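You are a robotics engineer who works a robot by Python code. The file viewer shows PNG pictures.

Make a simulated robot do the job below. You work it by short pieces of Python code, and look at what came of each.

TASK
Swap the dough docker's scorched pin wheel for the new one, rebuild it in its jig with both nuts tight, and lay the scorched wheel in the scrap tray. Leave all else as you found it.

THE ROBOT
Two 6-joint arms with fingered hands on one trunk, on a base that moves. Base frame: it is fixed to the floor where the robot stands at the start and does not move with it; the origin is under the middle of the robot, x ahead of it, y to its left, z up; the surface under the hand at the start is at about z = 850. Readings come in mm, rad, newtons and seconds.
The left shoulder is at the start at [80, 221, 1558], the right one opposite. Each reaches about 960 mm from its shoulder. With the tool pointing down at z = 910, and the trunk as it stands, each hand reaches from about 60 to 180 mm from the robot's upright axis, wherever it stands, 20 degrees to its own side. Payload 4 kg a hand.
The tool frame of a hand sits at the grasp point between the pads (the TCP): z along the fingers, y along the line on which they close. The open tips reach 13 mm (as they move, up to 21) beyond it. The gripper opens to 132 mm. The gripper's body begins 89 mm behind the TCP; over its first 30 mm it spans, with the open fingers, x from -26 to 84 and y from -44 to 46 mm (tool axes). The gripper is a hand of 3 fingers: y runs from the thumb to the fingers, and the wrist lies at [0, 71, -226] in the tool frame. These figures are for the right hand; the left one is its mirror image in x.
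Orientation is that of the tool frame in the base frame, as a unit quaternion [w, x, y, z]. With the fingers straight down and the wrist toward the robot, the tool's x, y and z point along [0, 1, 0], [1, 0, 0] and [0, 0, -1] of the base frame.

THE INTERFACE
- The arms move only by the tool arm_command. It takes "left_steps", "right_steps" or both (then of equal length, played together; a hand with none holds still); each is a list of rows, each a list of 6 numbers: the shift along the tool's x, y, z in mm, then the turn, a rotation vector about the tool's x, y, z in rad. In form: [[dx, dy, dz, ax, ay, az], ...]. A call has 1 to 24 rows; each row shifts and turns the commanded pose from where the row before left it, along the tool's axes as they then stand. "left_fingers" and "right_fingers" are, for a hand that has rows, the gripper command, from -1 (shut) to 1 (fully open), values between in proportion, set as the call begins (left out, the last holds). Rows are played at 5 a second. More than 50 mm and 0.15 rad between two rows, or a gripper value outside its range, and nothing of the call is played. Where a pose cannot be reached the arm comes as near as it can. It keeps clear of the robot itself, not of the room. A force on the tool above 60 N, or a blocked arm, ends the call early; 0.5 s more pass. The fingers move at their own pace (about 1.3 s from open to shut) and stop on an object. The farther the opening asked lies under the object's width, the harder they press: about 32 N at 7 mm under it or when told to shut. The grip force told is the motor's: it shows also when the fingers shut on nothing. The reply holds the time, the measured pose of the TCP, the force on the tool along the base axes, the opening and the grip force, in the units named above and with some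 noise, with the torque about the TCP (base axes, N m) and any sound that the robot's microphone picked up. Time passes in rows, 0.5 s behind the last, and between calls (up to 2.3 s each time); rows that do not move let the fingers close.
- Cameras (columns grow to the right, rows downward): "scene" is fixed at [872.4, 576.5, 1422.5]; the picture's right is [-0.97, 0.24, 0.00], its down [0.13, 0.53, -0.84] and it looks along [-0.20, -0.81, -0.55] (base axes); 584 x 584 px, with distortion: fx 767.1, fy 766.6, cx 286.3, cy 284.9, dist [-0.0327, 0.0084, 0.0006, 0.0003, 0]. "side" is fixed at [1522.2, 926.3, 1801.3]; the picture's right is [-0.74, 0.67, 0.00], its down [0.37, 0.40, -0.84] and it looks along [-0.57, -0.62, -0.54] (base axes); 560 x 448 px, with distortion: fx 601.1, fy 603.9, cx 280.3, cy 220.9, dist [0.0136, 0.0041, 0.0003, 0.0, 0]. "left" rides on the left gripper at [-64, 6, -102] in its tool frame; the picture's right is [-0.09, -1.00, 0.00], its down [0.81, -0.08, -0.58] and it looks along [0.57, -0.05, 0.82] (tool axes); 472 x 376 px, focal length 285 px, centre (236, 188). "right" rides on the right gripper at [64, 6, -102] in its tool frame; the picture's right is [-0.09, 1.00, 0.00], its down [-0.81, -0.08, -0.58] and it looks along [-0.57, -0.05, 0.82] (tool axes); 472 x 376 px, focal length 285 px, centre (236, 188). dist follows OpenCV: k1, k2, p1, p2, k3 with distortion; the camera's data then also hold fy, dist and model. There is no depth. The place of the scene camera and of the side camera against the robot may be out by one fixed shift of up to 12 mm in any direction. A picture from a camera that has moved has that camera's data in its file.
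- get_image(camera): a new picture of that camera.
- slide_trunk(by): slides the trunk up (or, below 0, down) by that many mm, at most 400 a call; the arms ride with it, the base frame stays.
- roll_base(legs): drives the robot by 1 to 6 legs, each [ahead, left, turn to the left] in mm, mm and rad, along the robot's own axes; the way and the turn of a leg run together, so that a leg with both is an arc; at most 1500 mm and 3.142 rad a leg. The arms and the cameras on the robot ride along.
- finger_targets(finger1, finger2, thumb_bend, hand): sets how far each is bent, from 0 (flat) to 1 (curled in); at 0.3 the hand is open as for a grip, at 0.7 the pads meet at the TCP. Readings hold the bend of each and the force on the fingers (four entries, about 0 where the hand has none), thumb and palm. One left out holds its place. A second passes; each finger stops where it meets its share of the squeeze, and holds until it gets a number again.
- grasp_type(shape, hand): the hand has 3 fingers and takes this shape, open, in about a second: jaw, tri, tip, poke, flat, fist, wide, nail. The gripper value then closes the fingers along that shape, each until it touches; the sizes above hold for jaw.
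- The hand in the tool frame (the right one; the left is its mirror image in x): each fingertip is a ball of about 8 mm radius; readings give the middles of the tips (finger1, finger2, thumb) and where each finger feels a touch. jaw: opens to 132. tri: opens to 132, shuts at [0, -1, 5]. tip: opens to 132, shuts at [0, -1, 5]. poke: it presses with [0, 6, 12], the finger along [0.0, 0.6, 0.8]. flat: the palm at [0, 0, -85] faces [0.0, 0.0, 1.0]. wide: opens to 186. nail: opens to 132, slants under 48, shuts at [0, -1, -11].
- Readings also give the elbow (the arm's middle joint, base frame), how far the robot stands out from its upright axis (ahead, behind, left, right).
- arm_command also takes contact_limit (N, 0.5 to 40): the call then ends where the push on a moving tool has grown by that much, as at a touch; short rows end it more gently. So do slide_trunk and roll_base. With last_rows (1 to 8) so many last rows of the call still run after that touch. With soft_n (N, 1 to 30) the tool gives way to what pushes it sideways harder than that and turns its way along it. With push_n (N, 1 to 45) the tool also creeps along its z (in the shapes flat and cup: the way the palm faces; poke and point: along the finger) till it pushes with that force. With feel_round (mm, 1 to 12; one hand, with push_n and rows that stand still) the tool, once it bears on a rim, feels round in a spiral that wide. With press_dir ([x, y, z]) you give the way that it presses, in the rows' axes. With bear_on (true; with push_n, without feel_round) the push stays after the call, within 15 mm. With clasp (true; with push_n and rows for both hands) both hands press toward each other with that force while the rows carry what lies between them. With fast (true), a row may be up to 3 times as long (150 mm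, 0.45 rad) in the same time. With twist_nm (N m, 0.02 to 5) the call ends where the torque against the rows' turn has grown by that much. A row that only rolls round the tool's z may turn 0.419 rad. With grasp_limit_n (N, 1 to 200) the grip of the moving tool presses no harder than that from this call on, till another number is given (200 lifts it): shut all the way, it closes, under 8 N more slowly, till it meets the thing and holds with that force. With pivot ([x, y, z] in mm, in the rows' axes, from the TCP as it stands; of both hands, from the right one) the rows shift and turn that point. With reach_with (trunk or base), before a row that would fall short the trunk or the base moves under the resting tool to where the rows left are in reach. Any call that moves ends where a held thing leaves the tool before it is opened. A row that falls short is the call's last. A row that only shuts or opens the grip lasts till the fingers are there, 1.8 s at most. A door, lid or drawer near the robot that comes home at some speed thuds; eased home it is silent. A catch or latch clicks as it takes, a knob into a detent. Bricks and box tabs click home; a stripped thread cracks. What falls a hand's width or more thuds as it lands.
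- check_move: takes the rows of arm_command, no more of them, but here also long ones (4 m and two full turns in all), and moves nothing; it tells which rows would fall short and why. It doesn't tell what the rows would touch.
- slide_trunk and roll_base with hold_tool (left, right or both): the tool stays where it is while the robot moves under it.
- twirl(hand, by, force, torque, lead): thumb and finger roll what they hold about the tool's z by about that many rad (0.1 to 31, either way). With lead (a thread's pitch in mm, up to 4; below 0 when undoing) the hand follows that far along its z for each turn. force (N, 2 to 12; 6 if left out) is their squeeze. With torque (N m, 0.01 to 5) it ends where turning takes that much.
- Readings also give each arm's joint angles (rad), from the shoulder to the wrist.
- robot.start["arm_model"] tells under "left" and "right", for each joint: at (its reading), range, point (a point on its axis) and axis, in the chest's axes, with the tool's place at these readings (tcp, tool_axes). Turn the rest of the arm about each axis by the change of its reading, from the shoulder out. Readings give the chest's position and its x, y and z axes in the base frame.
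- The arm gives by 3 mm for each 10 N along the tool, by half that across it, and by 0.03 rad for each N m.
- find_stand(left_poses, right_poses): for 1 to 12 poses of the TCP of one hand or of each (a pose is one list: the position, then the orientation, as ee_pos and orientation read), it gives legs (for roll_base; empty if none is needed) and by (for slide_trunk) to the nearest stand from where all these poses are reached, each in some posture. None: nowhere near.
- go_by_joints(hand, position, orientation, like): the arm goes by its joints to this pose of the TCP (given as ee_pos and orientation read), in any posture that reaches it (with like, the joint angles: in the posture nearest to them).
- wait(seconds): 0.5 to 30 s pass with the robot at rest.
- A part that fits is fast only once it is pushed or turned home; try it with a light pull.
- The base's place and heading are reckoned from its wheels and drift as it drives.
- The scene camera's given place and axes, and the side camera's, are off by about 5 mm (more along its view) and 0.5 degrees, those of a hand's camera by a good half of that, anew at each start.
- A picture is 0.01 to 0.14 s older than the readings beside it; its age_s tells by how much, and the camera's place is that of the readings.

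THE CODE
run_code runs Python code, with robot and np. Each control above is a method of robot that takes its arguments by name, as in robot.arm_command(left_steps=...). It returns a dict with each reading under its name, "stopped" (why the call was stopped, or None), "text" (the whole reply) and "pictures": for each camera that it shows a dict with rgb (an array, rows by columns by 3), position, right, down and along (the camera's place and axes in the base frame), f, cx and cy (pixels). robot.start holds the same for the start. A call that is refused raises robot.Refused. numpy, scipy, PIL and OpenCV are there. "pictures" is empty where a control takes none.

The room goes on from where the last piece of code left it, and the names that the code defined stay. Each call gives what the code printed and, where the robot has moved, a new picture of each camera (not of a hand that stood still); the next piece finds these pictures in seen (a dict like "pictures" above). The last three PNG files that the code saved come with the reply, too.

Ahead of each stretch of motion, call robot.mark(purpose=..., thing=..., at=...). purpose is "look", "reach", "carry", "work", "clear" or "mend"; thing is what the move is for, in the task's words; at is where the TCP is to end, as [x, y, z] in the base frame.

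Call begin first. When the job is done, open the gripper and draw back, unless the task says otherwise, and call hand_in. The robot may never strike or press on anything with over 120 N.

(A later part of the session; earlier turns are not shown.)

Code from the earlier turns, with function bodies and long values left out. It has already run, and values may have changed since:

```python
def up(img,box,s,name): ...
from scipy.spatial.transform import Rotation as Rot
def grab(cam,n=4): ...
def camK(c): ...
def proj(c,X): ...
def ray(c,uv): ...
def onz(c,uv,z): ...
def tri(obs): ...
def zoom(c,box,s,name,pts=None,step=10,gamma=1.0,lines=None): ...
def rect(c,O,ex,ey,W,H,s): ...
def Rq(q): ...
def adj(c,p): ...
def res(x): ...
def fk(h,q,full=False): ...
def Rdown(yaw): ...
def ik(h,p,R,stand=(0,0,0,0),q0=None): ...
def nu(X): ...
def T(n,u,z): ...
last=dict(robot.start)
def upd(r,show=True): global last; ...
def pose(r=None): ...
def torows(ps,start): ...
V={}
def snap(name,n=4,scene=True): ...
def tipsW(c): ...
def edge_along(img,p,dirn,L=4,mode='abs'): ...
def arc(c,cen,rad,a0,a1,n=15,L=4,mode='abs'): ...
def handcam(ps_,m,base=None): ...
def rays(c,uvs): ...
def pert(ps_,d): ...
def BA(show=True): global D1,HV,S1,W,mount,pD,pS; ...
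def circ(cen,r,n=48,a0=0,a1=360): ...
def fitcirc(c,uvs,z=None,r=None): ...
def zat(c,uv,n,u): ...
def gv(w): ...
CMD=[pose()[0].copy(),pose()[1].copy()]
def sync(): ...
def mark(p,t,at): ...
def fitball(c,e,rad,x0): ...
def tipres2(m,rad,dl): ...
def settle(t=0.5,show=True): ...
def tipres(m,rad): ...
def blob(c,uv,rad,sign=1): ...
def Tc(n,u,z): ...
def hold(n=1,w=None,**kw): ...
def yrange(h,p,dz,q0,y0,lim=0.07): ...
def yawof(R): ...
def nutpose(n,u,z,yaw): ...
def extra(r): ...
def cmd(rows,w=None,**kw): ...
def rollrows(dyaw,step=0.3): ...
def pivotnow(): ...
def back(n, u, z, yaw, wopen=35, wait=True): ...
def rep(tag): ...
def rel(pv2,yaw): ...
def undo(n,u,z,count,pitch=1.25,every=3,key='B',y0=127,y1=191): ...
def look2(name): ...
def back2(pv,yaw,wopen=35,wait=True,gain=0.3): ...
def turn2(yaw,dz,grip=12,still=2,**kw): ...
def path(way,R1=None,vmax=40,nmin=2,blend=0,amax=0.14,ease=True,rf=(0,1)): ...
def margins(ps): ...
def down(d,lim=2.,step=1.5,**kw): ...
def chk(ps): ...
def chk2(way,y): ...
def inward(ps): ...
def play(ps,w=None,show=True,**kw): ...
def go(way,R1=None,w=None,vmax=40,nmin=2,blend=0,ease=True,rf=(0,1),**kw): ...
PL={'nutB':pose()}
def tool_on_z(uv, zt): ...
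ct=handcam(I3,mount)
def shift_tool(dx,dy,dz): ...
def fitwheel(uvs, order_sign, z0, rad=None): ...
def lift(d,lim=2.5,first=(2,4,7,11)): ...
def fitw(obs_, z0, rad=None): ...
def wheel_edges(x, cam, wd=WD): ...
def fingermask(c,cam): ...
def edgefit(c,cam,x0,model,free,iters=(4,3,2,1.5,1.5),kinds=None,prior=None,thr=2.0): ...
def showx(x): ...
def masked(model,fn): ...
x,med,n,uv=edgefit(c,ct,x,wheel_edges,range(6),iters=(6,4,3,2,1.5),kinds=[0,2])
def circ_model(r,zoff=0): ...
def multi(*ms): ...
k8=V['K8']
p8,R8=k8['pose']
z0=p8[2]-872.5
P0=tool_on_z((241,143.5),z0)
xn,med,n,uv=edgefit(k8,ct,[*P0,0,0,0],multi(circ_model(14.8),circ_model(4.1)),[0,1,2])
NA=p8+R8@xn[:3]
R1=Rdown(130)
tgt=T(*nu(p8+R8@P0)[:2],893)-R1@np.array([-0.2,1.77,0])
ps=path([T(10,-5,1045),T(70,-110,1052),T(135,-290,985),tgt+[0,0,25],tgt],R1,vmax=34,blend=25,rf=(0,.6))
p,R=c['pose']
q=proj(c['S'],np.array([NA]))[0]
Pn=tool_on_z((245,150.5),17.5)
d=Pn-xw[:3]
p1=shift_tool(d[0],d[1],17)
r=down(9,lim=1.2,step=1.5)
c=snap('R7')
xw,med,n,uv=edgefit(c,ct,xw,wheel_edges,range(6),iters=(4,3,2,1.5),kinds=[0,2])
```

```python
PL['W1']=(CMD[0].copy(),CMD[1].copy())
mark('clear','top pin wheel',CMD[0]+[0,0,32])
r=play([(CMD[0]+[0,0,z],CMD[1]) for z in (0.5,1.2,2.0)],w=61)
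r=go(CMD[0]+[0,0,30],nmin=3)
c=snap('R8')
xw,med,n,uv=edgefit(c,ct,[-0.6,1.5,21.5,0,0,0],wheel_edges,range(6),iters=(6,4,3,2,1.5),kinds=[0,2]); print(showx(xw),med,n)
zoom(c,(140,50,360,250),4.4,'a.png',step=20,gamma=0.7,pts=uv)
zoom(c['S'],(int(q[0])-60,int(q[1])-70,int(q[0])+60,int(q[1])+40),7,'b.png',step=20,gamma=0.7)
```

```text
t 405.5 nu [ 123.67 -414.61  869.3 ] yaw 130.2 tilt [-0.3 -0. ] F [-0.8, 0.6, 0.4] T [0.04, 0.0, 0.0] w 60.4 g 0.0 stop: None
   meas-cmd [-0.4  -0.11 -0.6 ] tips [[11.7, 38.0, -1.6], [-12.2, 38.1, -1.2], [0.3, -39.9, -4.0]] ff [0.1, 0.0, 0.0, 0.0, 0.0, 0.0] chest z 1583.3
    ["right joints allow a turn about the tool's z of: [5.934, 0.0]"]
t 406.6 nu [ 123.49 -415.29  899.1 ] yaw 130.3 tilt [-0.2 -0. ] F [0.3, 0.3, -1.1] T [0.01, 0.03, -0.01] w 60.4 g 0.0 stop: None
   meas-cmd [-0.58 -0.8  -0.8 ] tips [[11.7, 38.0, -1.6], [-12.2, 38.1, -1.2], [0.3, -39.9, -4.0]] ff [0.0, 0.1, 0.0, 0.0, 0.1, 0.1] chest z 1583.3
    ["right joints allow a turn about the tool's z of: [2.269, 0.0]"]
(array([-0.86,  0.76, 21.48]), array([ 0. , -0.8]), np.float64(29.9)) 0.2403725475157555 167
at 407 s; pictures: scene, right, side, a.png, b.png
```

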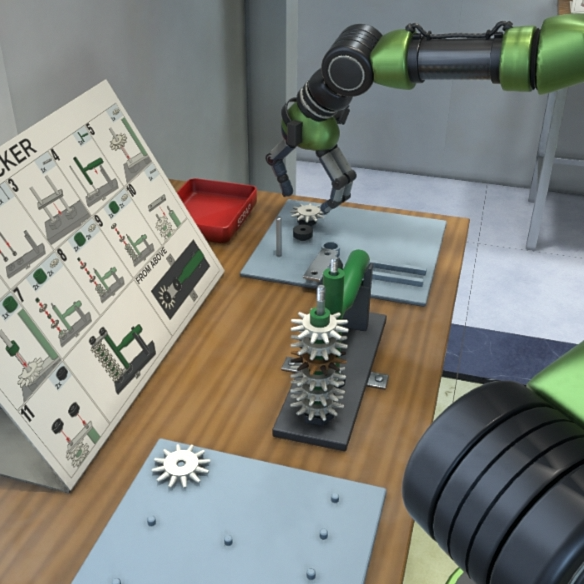

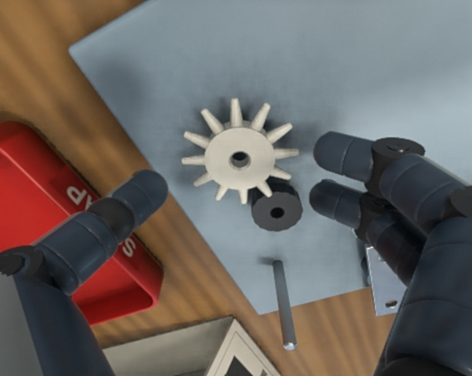

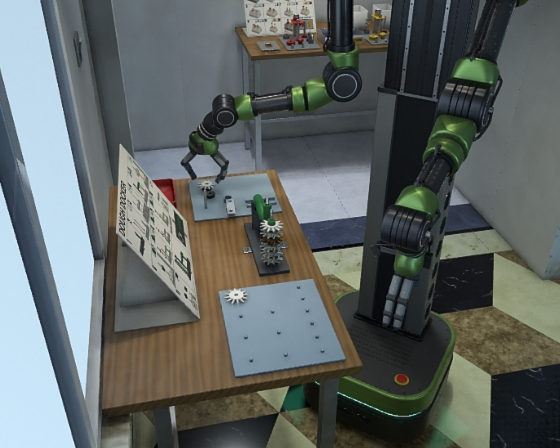

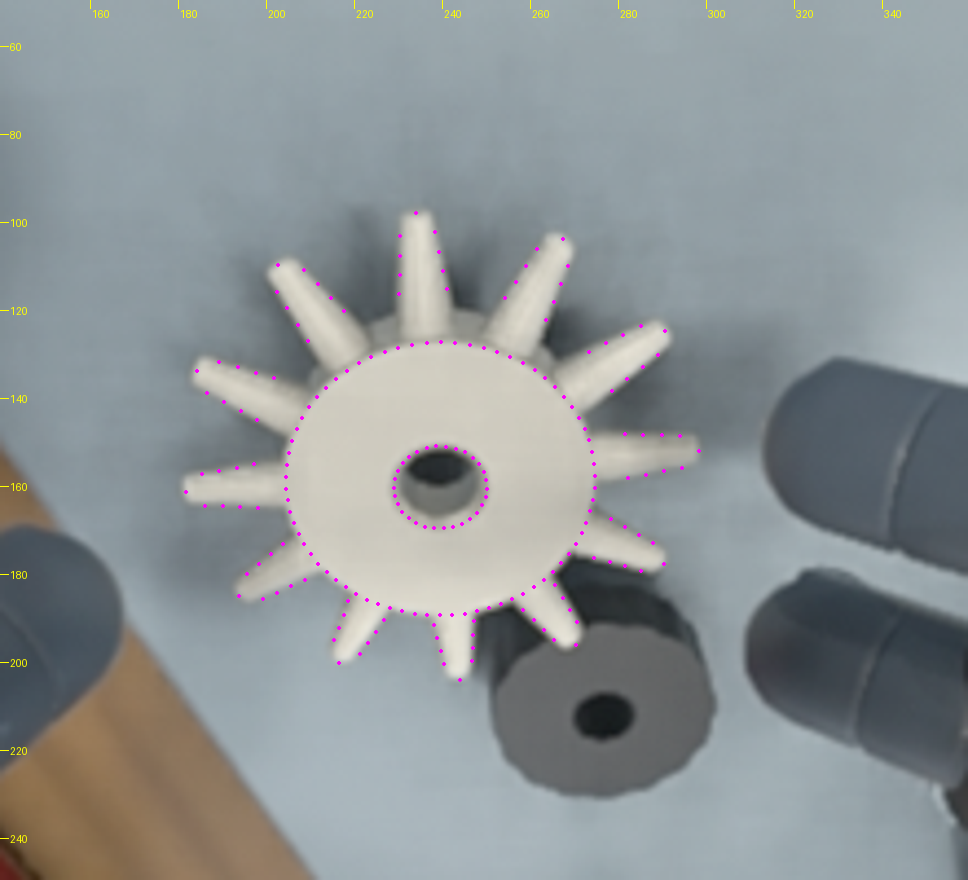

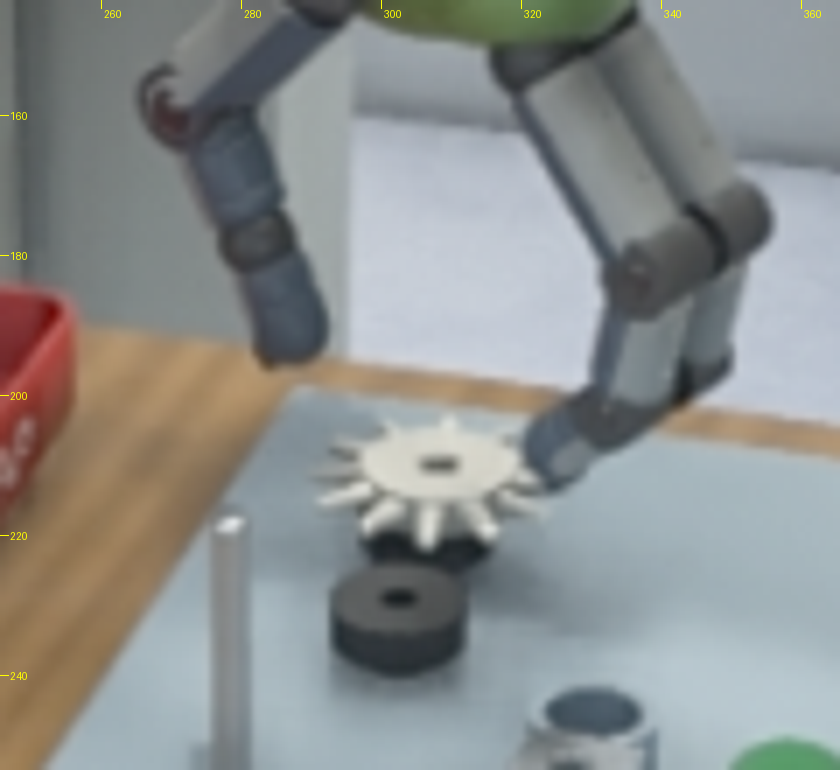

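```python
p,R=c['pose']; W={}; W['W1']=(p+R@xw[:3],yawof(R)-((np.degrees(xw[5])+15)%30-15)); print(nu(W['W1'][0]),W['W1'][1])
R1=Rdown(148.5); tgt=T(1.0,2.3,1020)-R1@np.array([0,1.9,0])
mark('reach','first spacer',tgt-[0,0,22])
r=upd(robot.grasp_type(shape='jaw',hand='right'))
r=go([CMD[0]+[0,0,35],T(135,-290,990),T(70,-110,1060),T(12,-8,1058),tgt+[0,0,25],tgt],R1,w=27,vmax=42,blend=18,rf=(.4,.9))
c=snap('R9')
zoom(c,(140,50,360,270),4.4,'a.png',step=20,gamma=0.7)
zoom(c['S'],(240,220,400,400),5,'b.png',step=20,gamma=0.7)
```

```text
[ 123.01 -414.23  877.63] 130.47645983730723
t 407.5 nu [ 123.63 -415.33  899.2 ] yaw 130.2 tilt [-0.2  0.1] F [-0.8, 0.2, 0.1] T [-0.02, 0.0, 0.01] w 130.7 g 0.0 stop: None
t 411.4 nu [   2.11    0.75 1019.5 ] yaw 148.7 tilt [0.2 0. ] F [0.3, -1.1, -0.2] T [-0.03, -0.01, 0.0] w 27.3 g 0.1 stop: None
   meas-cmd [-0.79 -1.5  -0.5 ] tips [[11.4, 22.0, 4.9], [-12.2, 22.1, 4.6], [-0.7, -23.4, 4.2]] ff [0.1, 0.0, 0.0, 0.0, 0.0, 0.0] chest z 1582.7
    ["right joints allow a turn about the tool's z of: [0.873, -0.873]"]
at 411 s; pictures: scene, right, side, a.png, b.png
```

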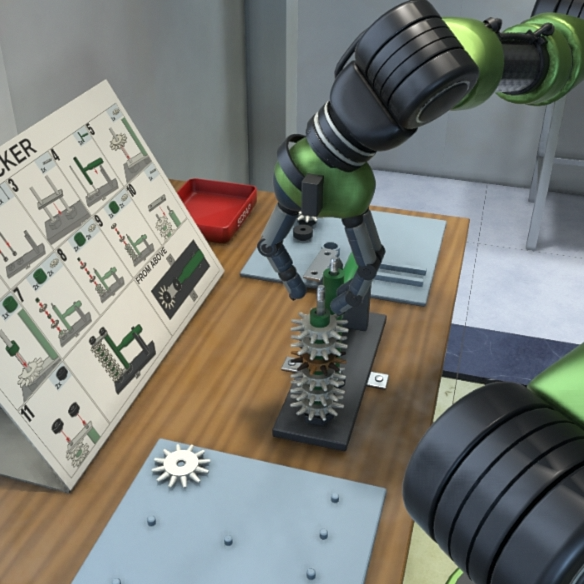

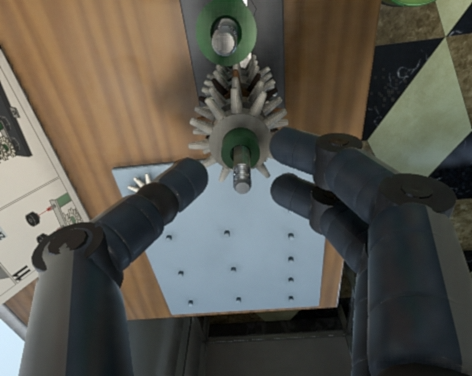

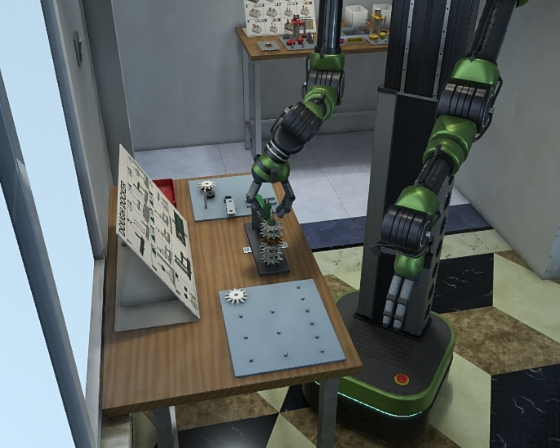

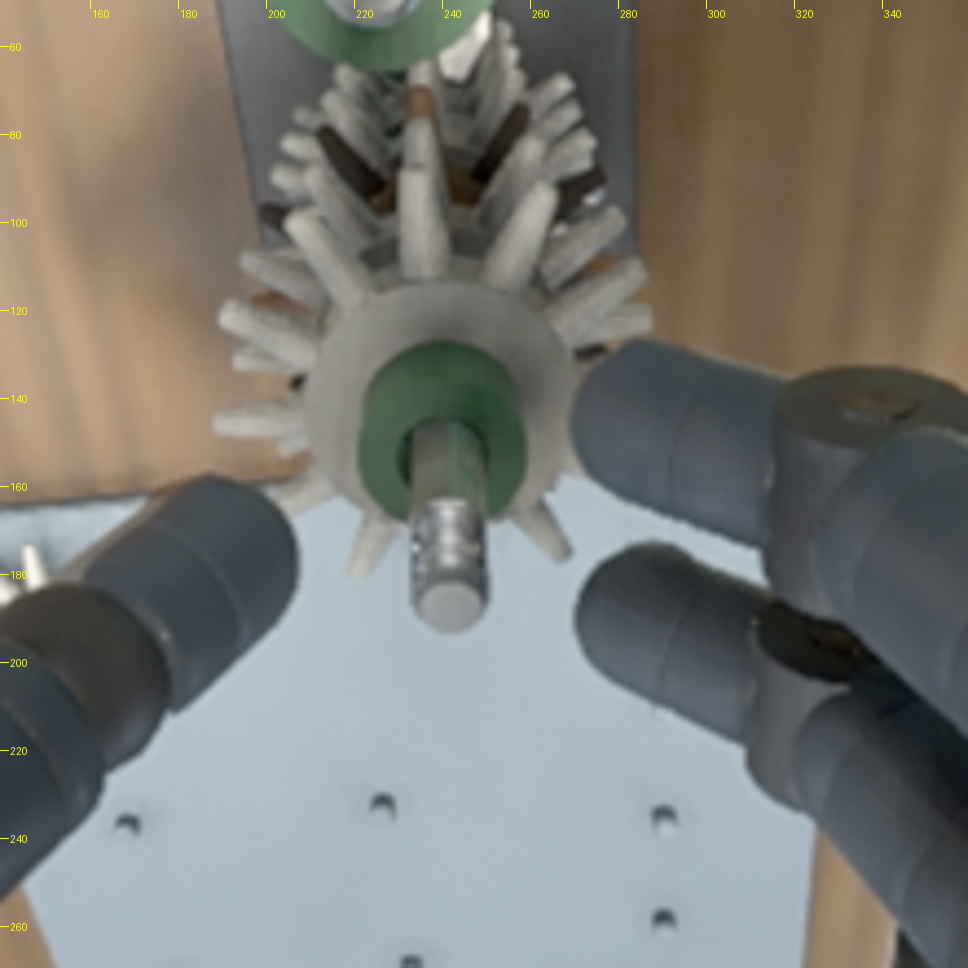

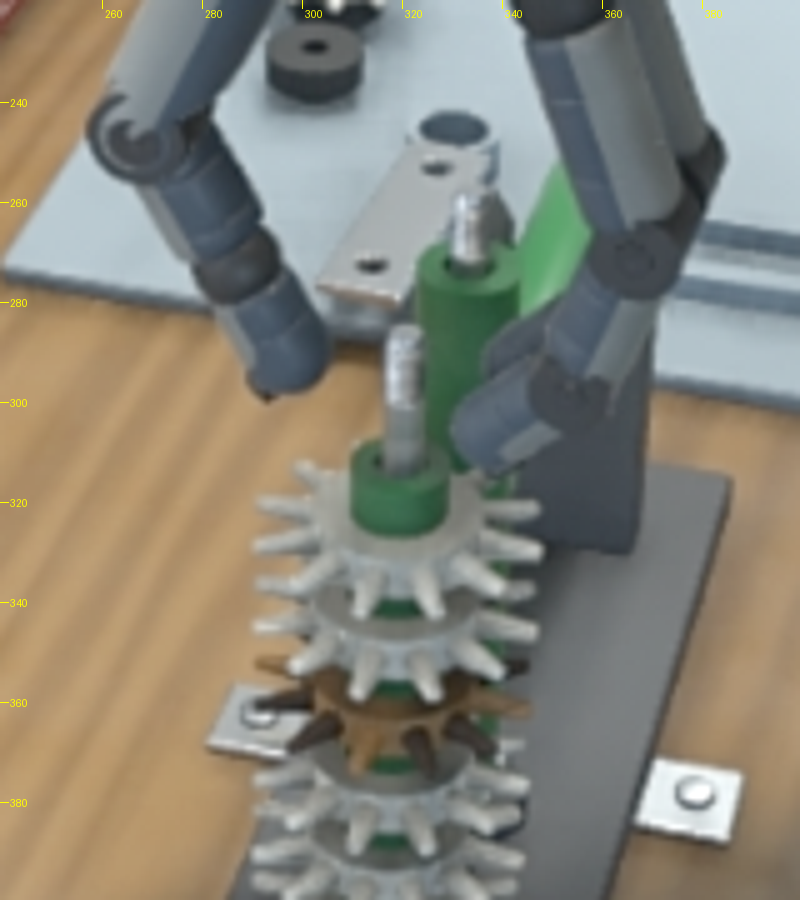

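```python
def cyl_model(r,h):
    # x = centre of the top face (tool z down); outline of the cylinder
    def m(x,cam):
        rr=x[6] if len(x)>6 else r
        Rw=Rot.from_rotvec([x[3],x[4],0]).as_matrix(); cp=Rw.T@(np.array(cam['position'])-x[:3]); a0=np.arctan2(cp[1],cp[0]); b=np.arccos(np.clip(rr/np.hypot(cp[0],cp[1]),0,1))
        P_=[];Tn=[];K=[]
        for a in a0+np.linspace(b,2*np.pi-b,28): P_.append([rr*np.cos(a),rr*np.sin(a),0]);Tn.append([-np.sin(a),np.cos(a),0]);K.append(0)
        for a in a0+np.linspace(-b,b,22): P_.append([rr*np.cos(a),rr*np.sin(a),h]);Tn.append([-np.sin(a),np.cos(a),0]);K.append(1)
        for a in(a0-b,a0+b):
            for z in np.linspace(1.5,h-1.5,5): P_.append([rr*np.cos(a),rr*np.sin(a),z]);Tn.append([0,0,1]);K.append(2)
        for a in a0+np.linspace(-b,b,22): P_.append([rr*np.cos(a),rr*np.sin(a),0]);Tn.append([-np.sin(a),np.cos(a),0]);K.append(3)
        return x[:3]+np.array(P_)@Rw.T,np.array(Tn)@Rw.T,np.array(K)
    return m
def fingermask(c,pad=2.0):
    tp=c['tips']; segs=[]
    for i,t in enumerate(tp):
        s=-1 if i==2 else 1; rad=9 if i==2 else 8
        for d in np.linspace(0,30,7): segs.append((t+d*np.array([0,s*0.6,-0.8]),rad))
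    Pc=np.array([s[0] for s in segs]); rr=np.array([s[1] for s in segs]); q=proj(ct,Pc); dist=(Pc-np.array(ct['position']))@np.array(ct['along']); rp=285*rr/dist*1.05+pad
    return lambda uv:(np.linalg.norm(uv[:,None]-q[None],axis=2)>rp[None]).all(1)
def rodmask(c,xy,ztip,zlow,pad=2.0,rad=4.2):
    Pc=np.array([[xy[0],xy[1],z] for z in np.linspace(ztip,zlow,40)]); q=proj(ct,Pc); dist=(Pc-np.array(ct['position']))@np.array(ct['along']); rp=285*rad/dist+pad
    return lambda uv:(np.linalg.norm(uv[:,None]-q[None],axis=2)>rp[None]).all(1)
def AND(*f): return lambda uv:np.all([g(uv) for g in f],axis=0)
p,R=c['pose']; z2=p[2]-979.6
mk=AND(fingermask(c),rodmask(c,(0,1.9),p[2]-1026,z2-16))
xw,med,n,uv=edgefit(c,ct,[-1,1.5,z2,0,0,0],masked(wheel_edges,mk),[0,1,2,5],iters=(5,4,3,2,1.5),kinds=[0,2]); print('W2',showx(xw),med,n,nu(p+R@xw[:3]))
xs,med,n,uv2=edgefit(c,ct,[-1,1.5,xw[2]-16,0,0,0,9.2],masked(cyl_model(9.2,12),mk),[0,1,6],iters=(4,3,2,1.5),kinds=[0,1,2]); print('S1',xs.round(2),med,n)
xt,med,n,uv3=edgefit(c,ct,[*tool_on_z((241.5,186.5),xw[2]-46.5),0,0,0],circ_model(3),[0,1],iters=(2,1.5)); print('tip',xt[:3],med,n)
zoom(c,(180,80,300,200),8,'a.png',step=20,gamma=0.7,pts=np.r_[uv,uv2,uv3[::3]])
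```

```text
W2 (array([-0.96,  1.18, 39.67]), array([0., 0.]), np.float64(28.8)) 0.19813257091906414 122 [  1.06   1.77 979.83]
S1 [-0.83  1.12 23.67  0.    0.    0.    9.7 ] 0.10541036902520709 50
tip [-0.13  1.6  -6.83] 0.19370900853675074 59
at 411 s; pictures: a.png
```

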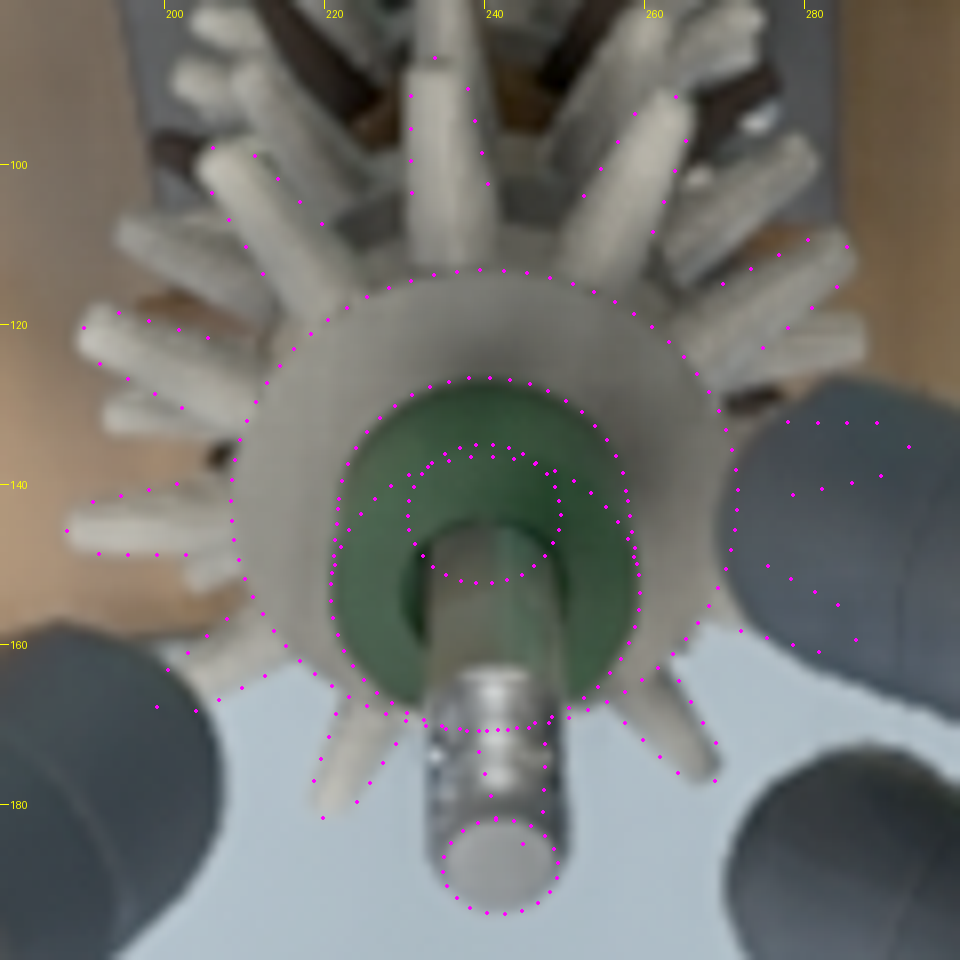

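```python
RS=9.7
p1=shift_tool(xs[0],xs[1]-2.4,xw[2]-17.8)
r=go(p1,nmin=4,contact_limit=2.0)
c=snap('R10')
mk=AND(fingermask(c),rodmask(c,(0,2.4),-29,2))
xw,med,n,uv=edgefit(c,ct,[0,2.4,17.8,0,0,xw[5]],masked(wheel_edges,mk),[0,1,2,5],iters=(5,4,3,2,1.5),kinds=[0,2]); print('W2',showx(xw),med,n)
xs,med,n,uv2=edgefit(c,ct,[0,2.4,xw[2]-16,0,0,0],masked(cyl_model(RS,12),mk),[0,1],iters=(4,3,2,1.5),kinds=[0,1,2]); print('S1',xs.round(2),med,n)
zoom(c,(160,90,330,250),5.5,'a.png',step=20,gamma=0.7,pts=np.r_[uv,uv2])
zoom(c['S'],(270,260,380,370),8,'b.png',step=20,gamma=0.7)
```

```text
t 412.9 nu [  3.23   3.6  997.6 ] yaw 148.7 tilt [0.2 0. ] F [-0.1, 0.8, -0.2] T [-0.03, -0.01, -0.01] w 27.3 g 0.0 stop: None
   meas-cmd [-0.97  0.55 -0.53] tips [[11.4, 22.0, 4.9], [-12.2, 22.1, 4.6], [-0.7, -23.4, 4.2]] ff [0.0, 0.0, 0.0, 0.0, 0.0, 0.0] chest z 1582.6
    ["right joints allow a turn about the tool's z of: [0.873, -0.873]"]
W2 (array([-0.01,  1.45, 18.87]), array([0., 0.]), np.float64(28.8)) 0.21416362513181603 97
S1 [0.13 1.43 2.87 0.   0.   0.  ] 0.16446601160400248 50
at 413 s; pictures: scene, right, side, a.png, b.png
```

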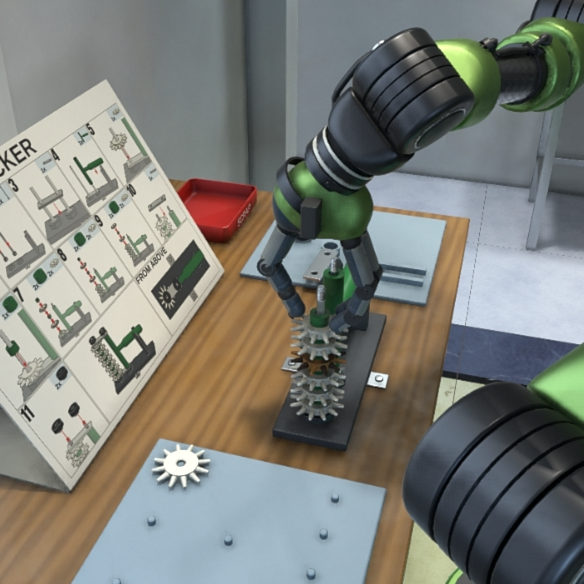

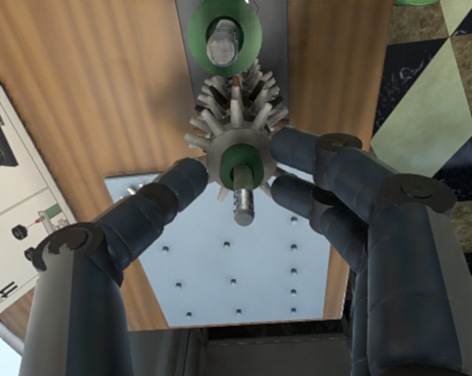

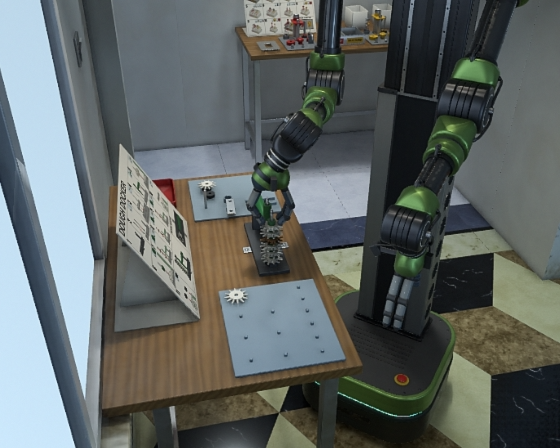

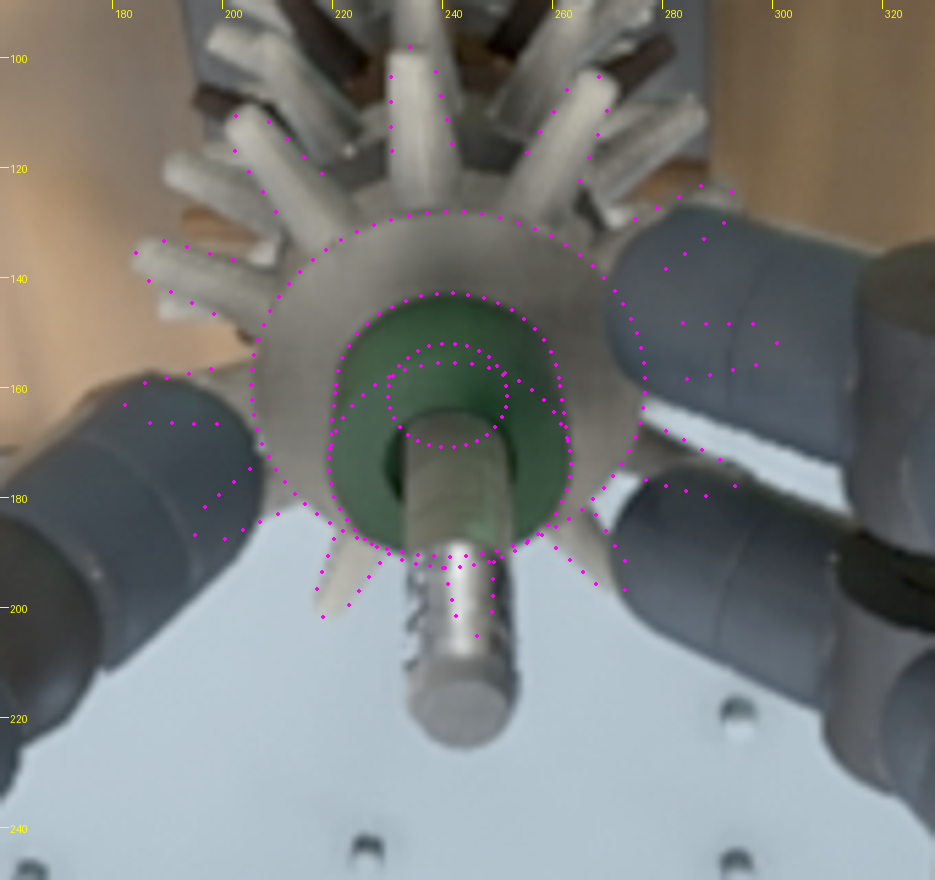

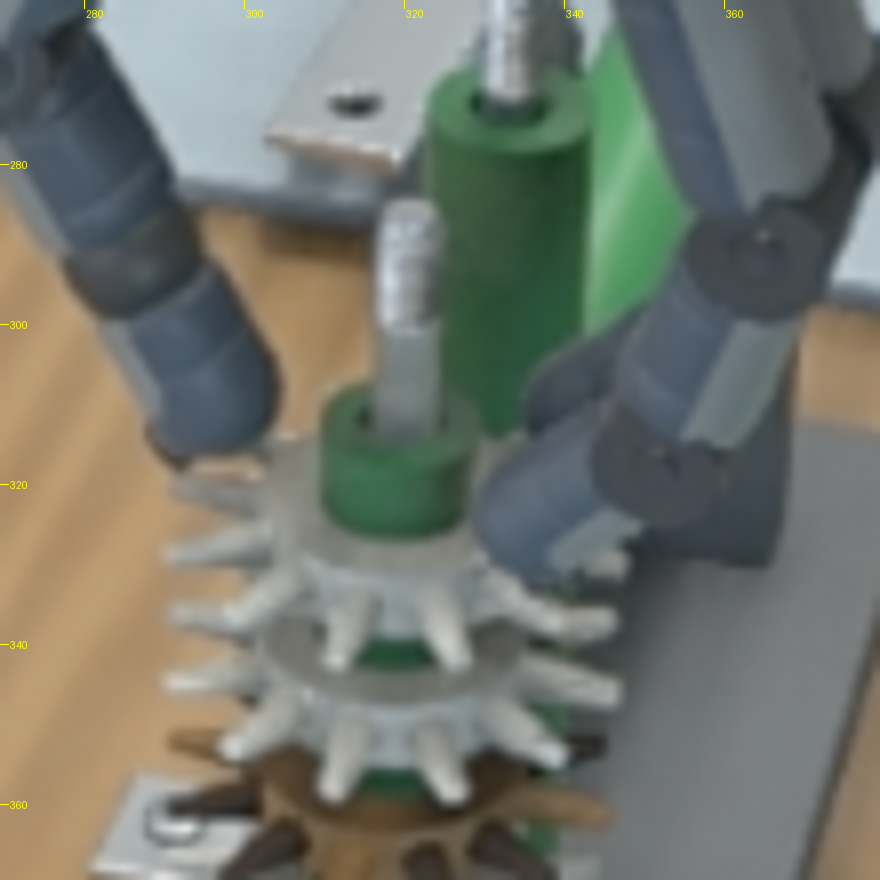

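```python
p1=shift_tool(0.1,-0.7,1.4)
r=play([(p1,CMD[1])]*4,w=0,grasp_limit_n=6)
settle(); print(last['right_touch'])
c=snap('R11')
mk=AND(fingermask(c),rodmask(c,(0,2.4),-30,2))
xw,med,n,uv=edgefit(c,ct,[0,2.4,17.8,0,0,xw[5]],masked(wheel_edges,mk),[0,1,2,5],iters=(5,4,3,2,1.5),kinds=[0,2]); print('W2',showx(xw),med,n)
xs,med,n,uv2=edgefit(c,ct,[0,2.4,xw[2]-16,0,0,0],masked(cyl_model(RS,12),mk),[0,1],iters=(4,3,2,1.5),kinds=[0,1,2]); print('S1',xs.round(2),med,n)
zoom(c,(160,90,330,250),5.5,'a.png',step=20,gamma=0.7,pts=np.r_[uv2])
zoom(c['S'],(270,260,380,370),8,'b.png',step=20,gamma=0.7)
```

```text
t 414.0 nu [  3.43   4.06 997.8 ] yaw 148.6 tilt [0.2 0. ] F [-0.1, 0.1, 2.9] T [0.03, 0.01, 0.02] w 12.5 g 5.9 stop: None
   meas-cmd [-1.47  1.13  1.07] tips [[12.2, 15.4, 6.3], [-12.1, 14.8, 6.3], [-0.3, -16.1, 3.7]] ff [2.6, 3.2, 0.0, 0.1, 5.2, 0.1] chest z 1582.7
    ["right joints allow a turn about the tool's z of: [0.873, -0.873]"]
t 414.6 nu [  3.39   3.92 997.7 ] yaw 148.6 tilt [0.2 0. ] F [-0.3, 0.6, 3.3] T [0.0, 0.03, 0.0] w 12.4 g 6.2 stop: None
   meas-cmd [-1.5   0.99  0.97] tips [[12.2, 15.4, 6.3], [-12.1, 14.8, 6.3], [-0.3, -16.1, 3.7]] [0.66, 0.66, 0.66] ff [3.7, 4.2, 0.0, 0.0, 5.9, 0.0]
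[[7.1, 14.2, 14.5], [-7.7, 13.9, 14.5], [-0.7, -16.7, 13.6]]
W2 (array([-0.01,  0.02, 17.8 ]), array([0., 0.]), np.float64(29.3)) 0.24641313725423908 62
S1 [0.05 1.01 1.8  0.   0.   0.  ] 0.18388121633388083 23
at 415 s; pictures: scene, right, side, a.png, b.png
```

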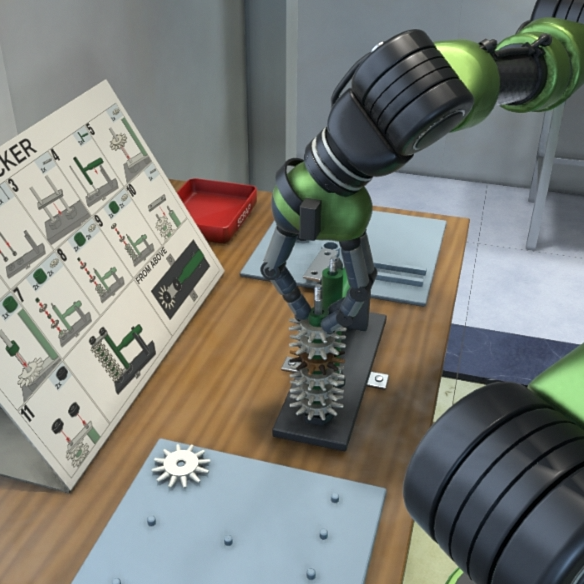

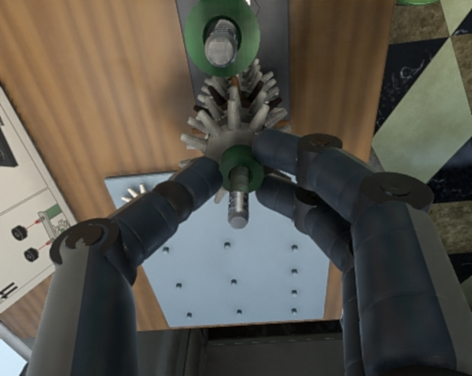

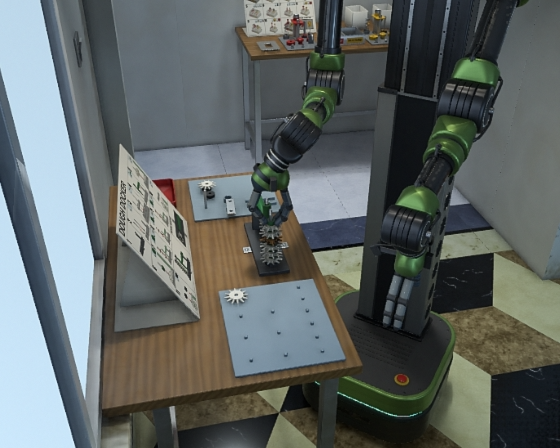

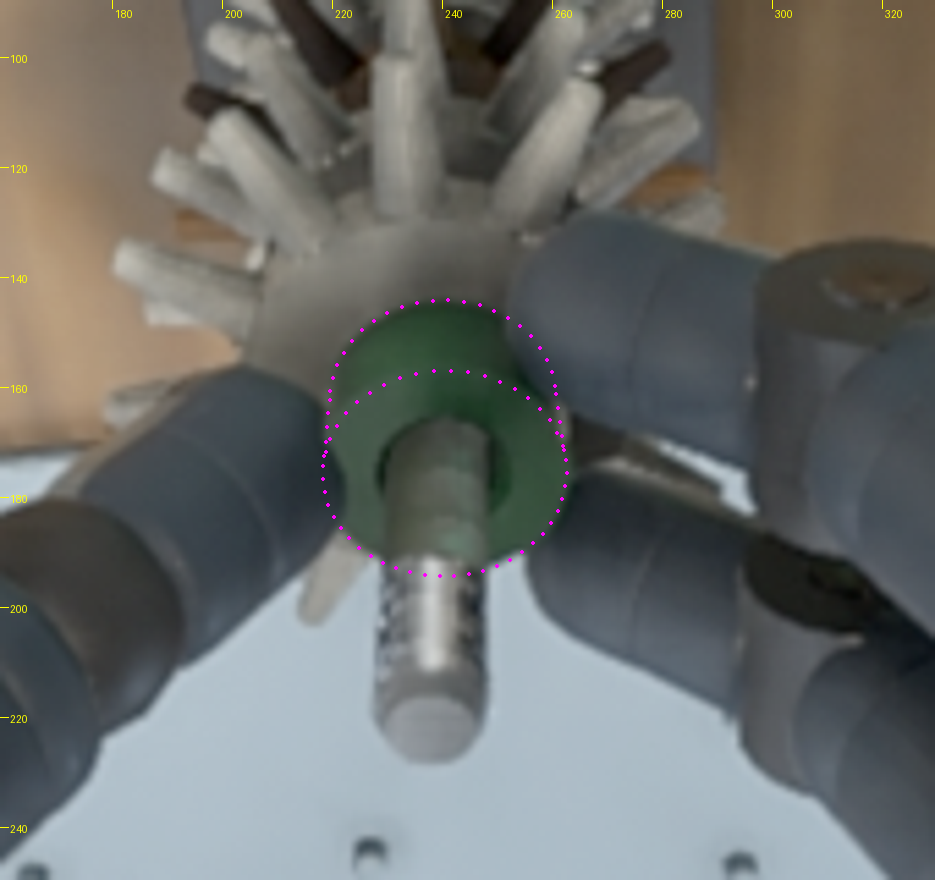

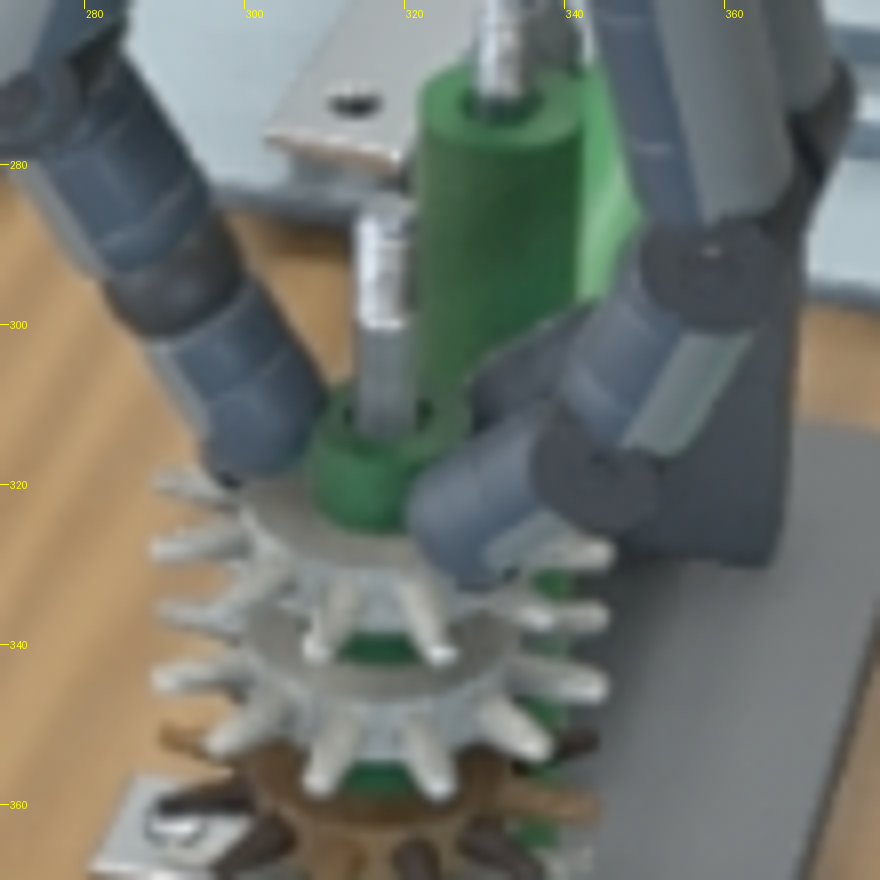

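```python
p1=shift_tool(0,1.0,-2.2)
mark('carry','first spacer',p1+[0,0,45])
r=play([(p1,CMD[1])]*2)
print(last['right_touch'])
c=snap('R12')
mk=AND(fingermask(c),rodmask(c,(0,1),-28,2))
xw,med,n,uv=edgefit(c,ct,[0,1,18.8,0,0,xw[5]],masked(wheel_edges,mk),[0,1,2,5],iters=(5,4,3,2,1.5),kinds=[0,2]); print('W2',showx(xw),med,n)
zoom(c,(160,90,330,250),5.5,'a.png',step=20,gamma=0.7)
zoom(c['S'],(270,260,380,370),8,'b.png',step=20,gamma=0.7)
```

```text
t 415.4 nu [  2.19   3.   998.1 ] yaw 148.7 tilt [0.2 0. ] F [0.1, 0.0, -0.5] T [0.0, -0.03, 0.0] w 12.4 g 5.5 stop: None
   meas-cmd [-1.7   0.04 -0.83] tips [[12.2, 15.4, 6.3], [-12.1, 14.8, 6.3], [-0.3, -16.1, 3.7]] ff [3.1, 3.5, 0.0, 0.0, 5.7, 0.0] chest z 1582.6
    ["right joints allow a turn about the tool's z of: [0.873, -0.873]"]
[[6.6, 14.1, 13.3], [-8.0, 14.0, 13.5], [0.6, -16.7, 13.5]]
W2 (array([-0.19, -0.02, 18.19]), array([0., 0.]), np.float64(29.3)) 0.2500411220861492 59
at 415 s; pictures: scene, side, a.png, b.png
```

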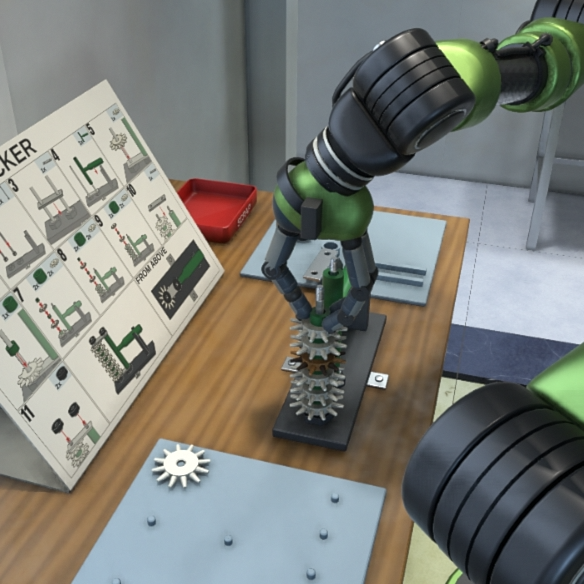

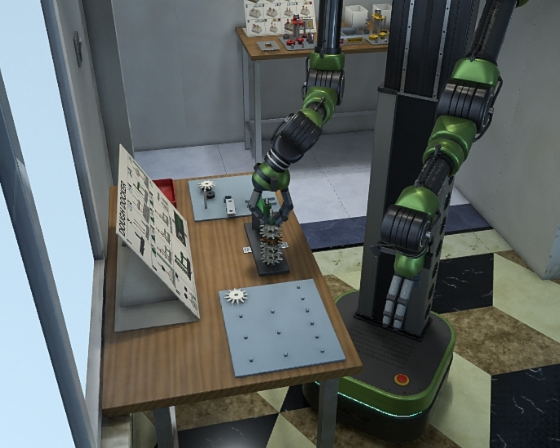

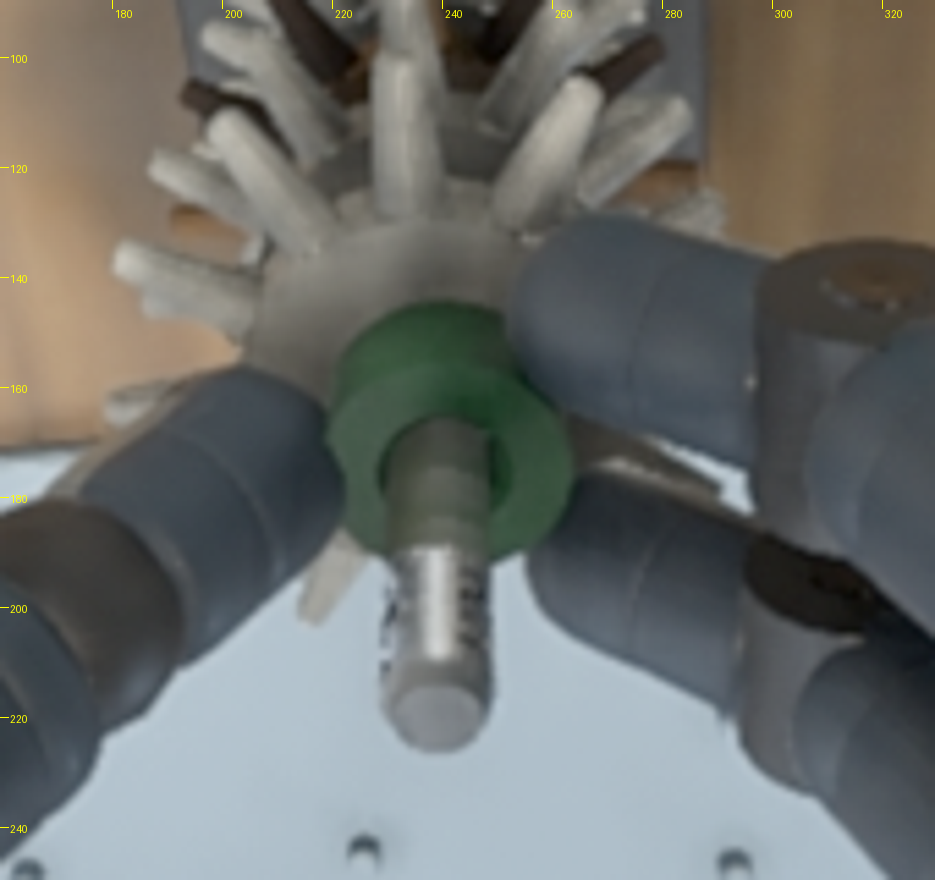

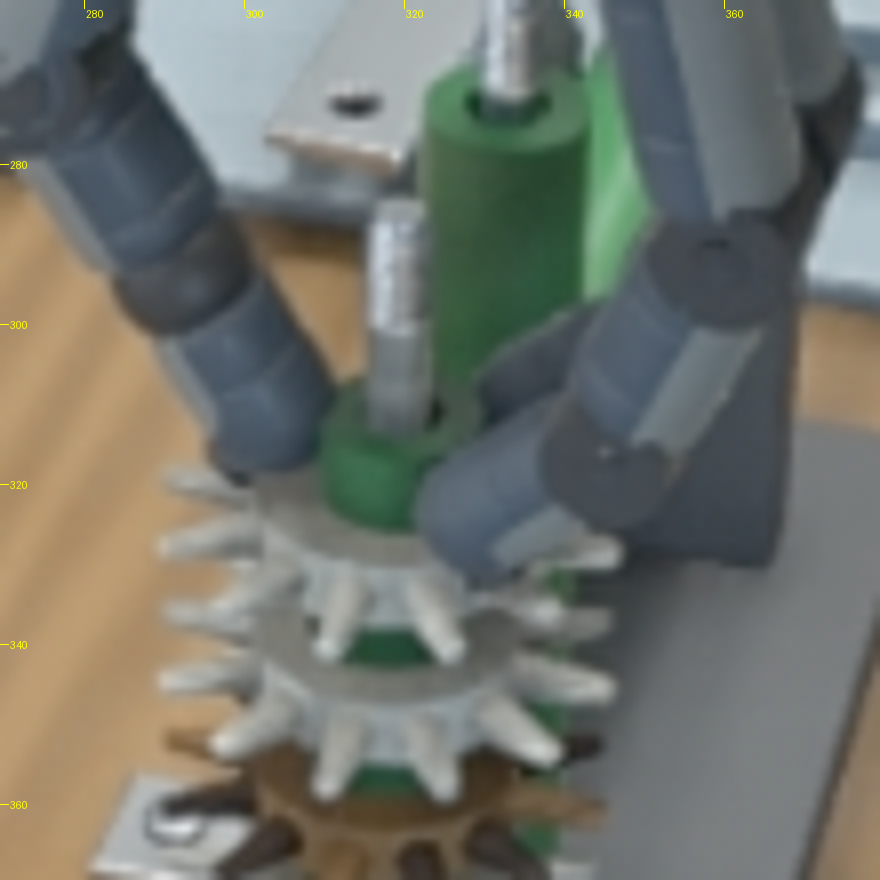

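```python
mark('carry','second pin wheel with its spacer',CMD[0]+[0,0,50])
p1=shift_tool(0,0.8,0)
r=play([(p1+[0,0,z],CMD[1]) for z in (2,5,8)],contact_limit=2.5)
print(last['right_touch'])
c=snap('R13')
mk=AND(fingermask(c),rodmask(c,(0,0.5),-20,2))
xw,med,n,uv=edgefit(c,ct,xw,masked(wheel_edges,mk),range(6),iters=(4,3,2,1.5),kinds=[0,2]); print('W2',showx(xw),med,n)
zoom(c,(160,90,330,250),5.5,'a.png',step=20,gamma=0.7,pts=uv)
zoom(c['S'],(270,260,380,370),8,'b.png',step=20,gamma=0.7)
```

```text
t 416.5 nu [   0.62    3.13 1006.6 ] yaw 148.6 tilt [0.2 0. ] F [0.3, 1.0, 0.3] T [0.0, -0.01, 0.05] w 12.4 g 6.3 stop: None
   meas-cmd [-2.48  0.15 -0.33] tips [[12.2, 15.4, 6.3], [-12.1, 14.8, 6.3], [-0.3, -16.1, 3.7]] ff [3.0, 3.5, 0.1, 0.1, 5.8, 0.0] chest z 1582.6
    ["right joints allow a turn about the tool's z of: [0.873, -0.873]"]
[[6.3, 14.0, 14.4], [-7.0, 14.1, 13.8], [-0.5, -17.2, 13.4]]
W2 (array([-0.97, -0.15, 19.39]), array([-1.4, -1. ]), np.float64(29.2)) 0.18569733146308098 56
at 417 s; pictures: scene, right, side, a.png, b.png
```

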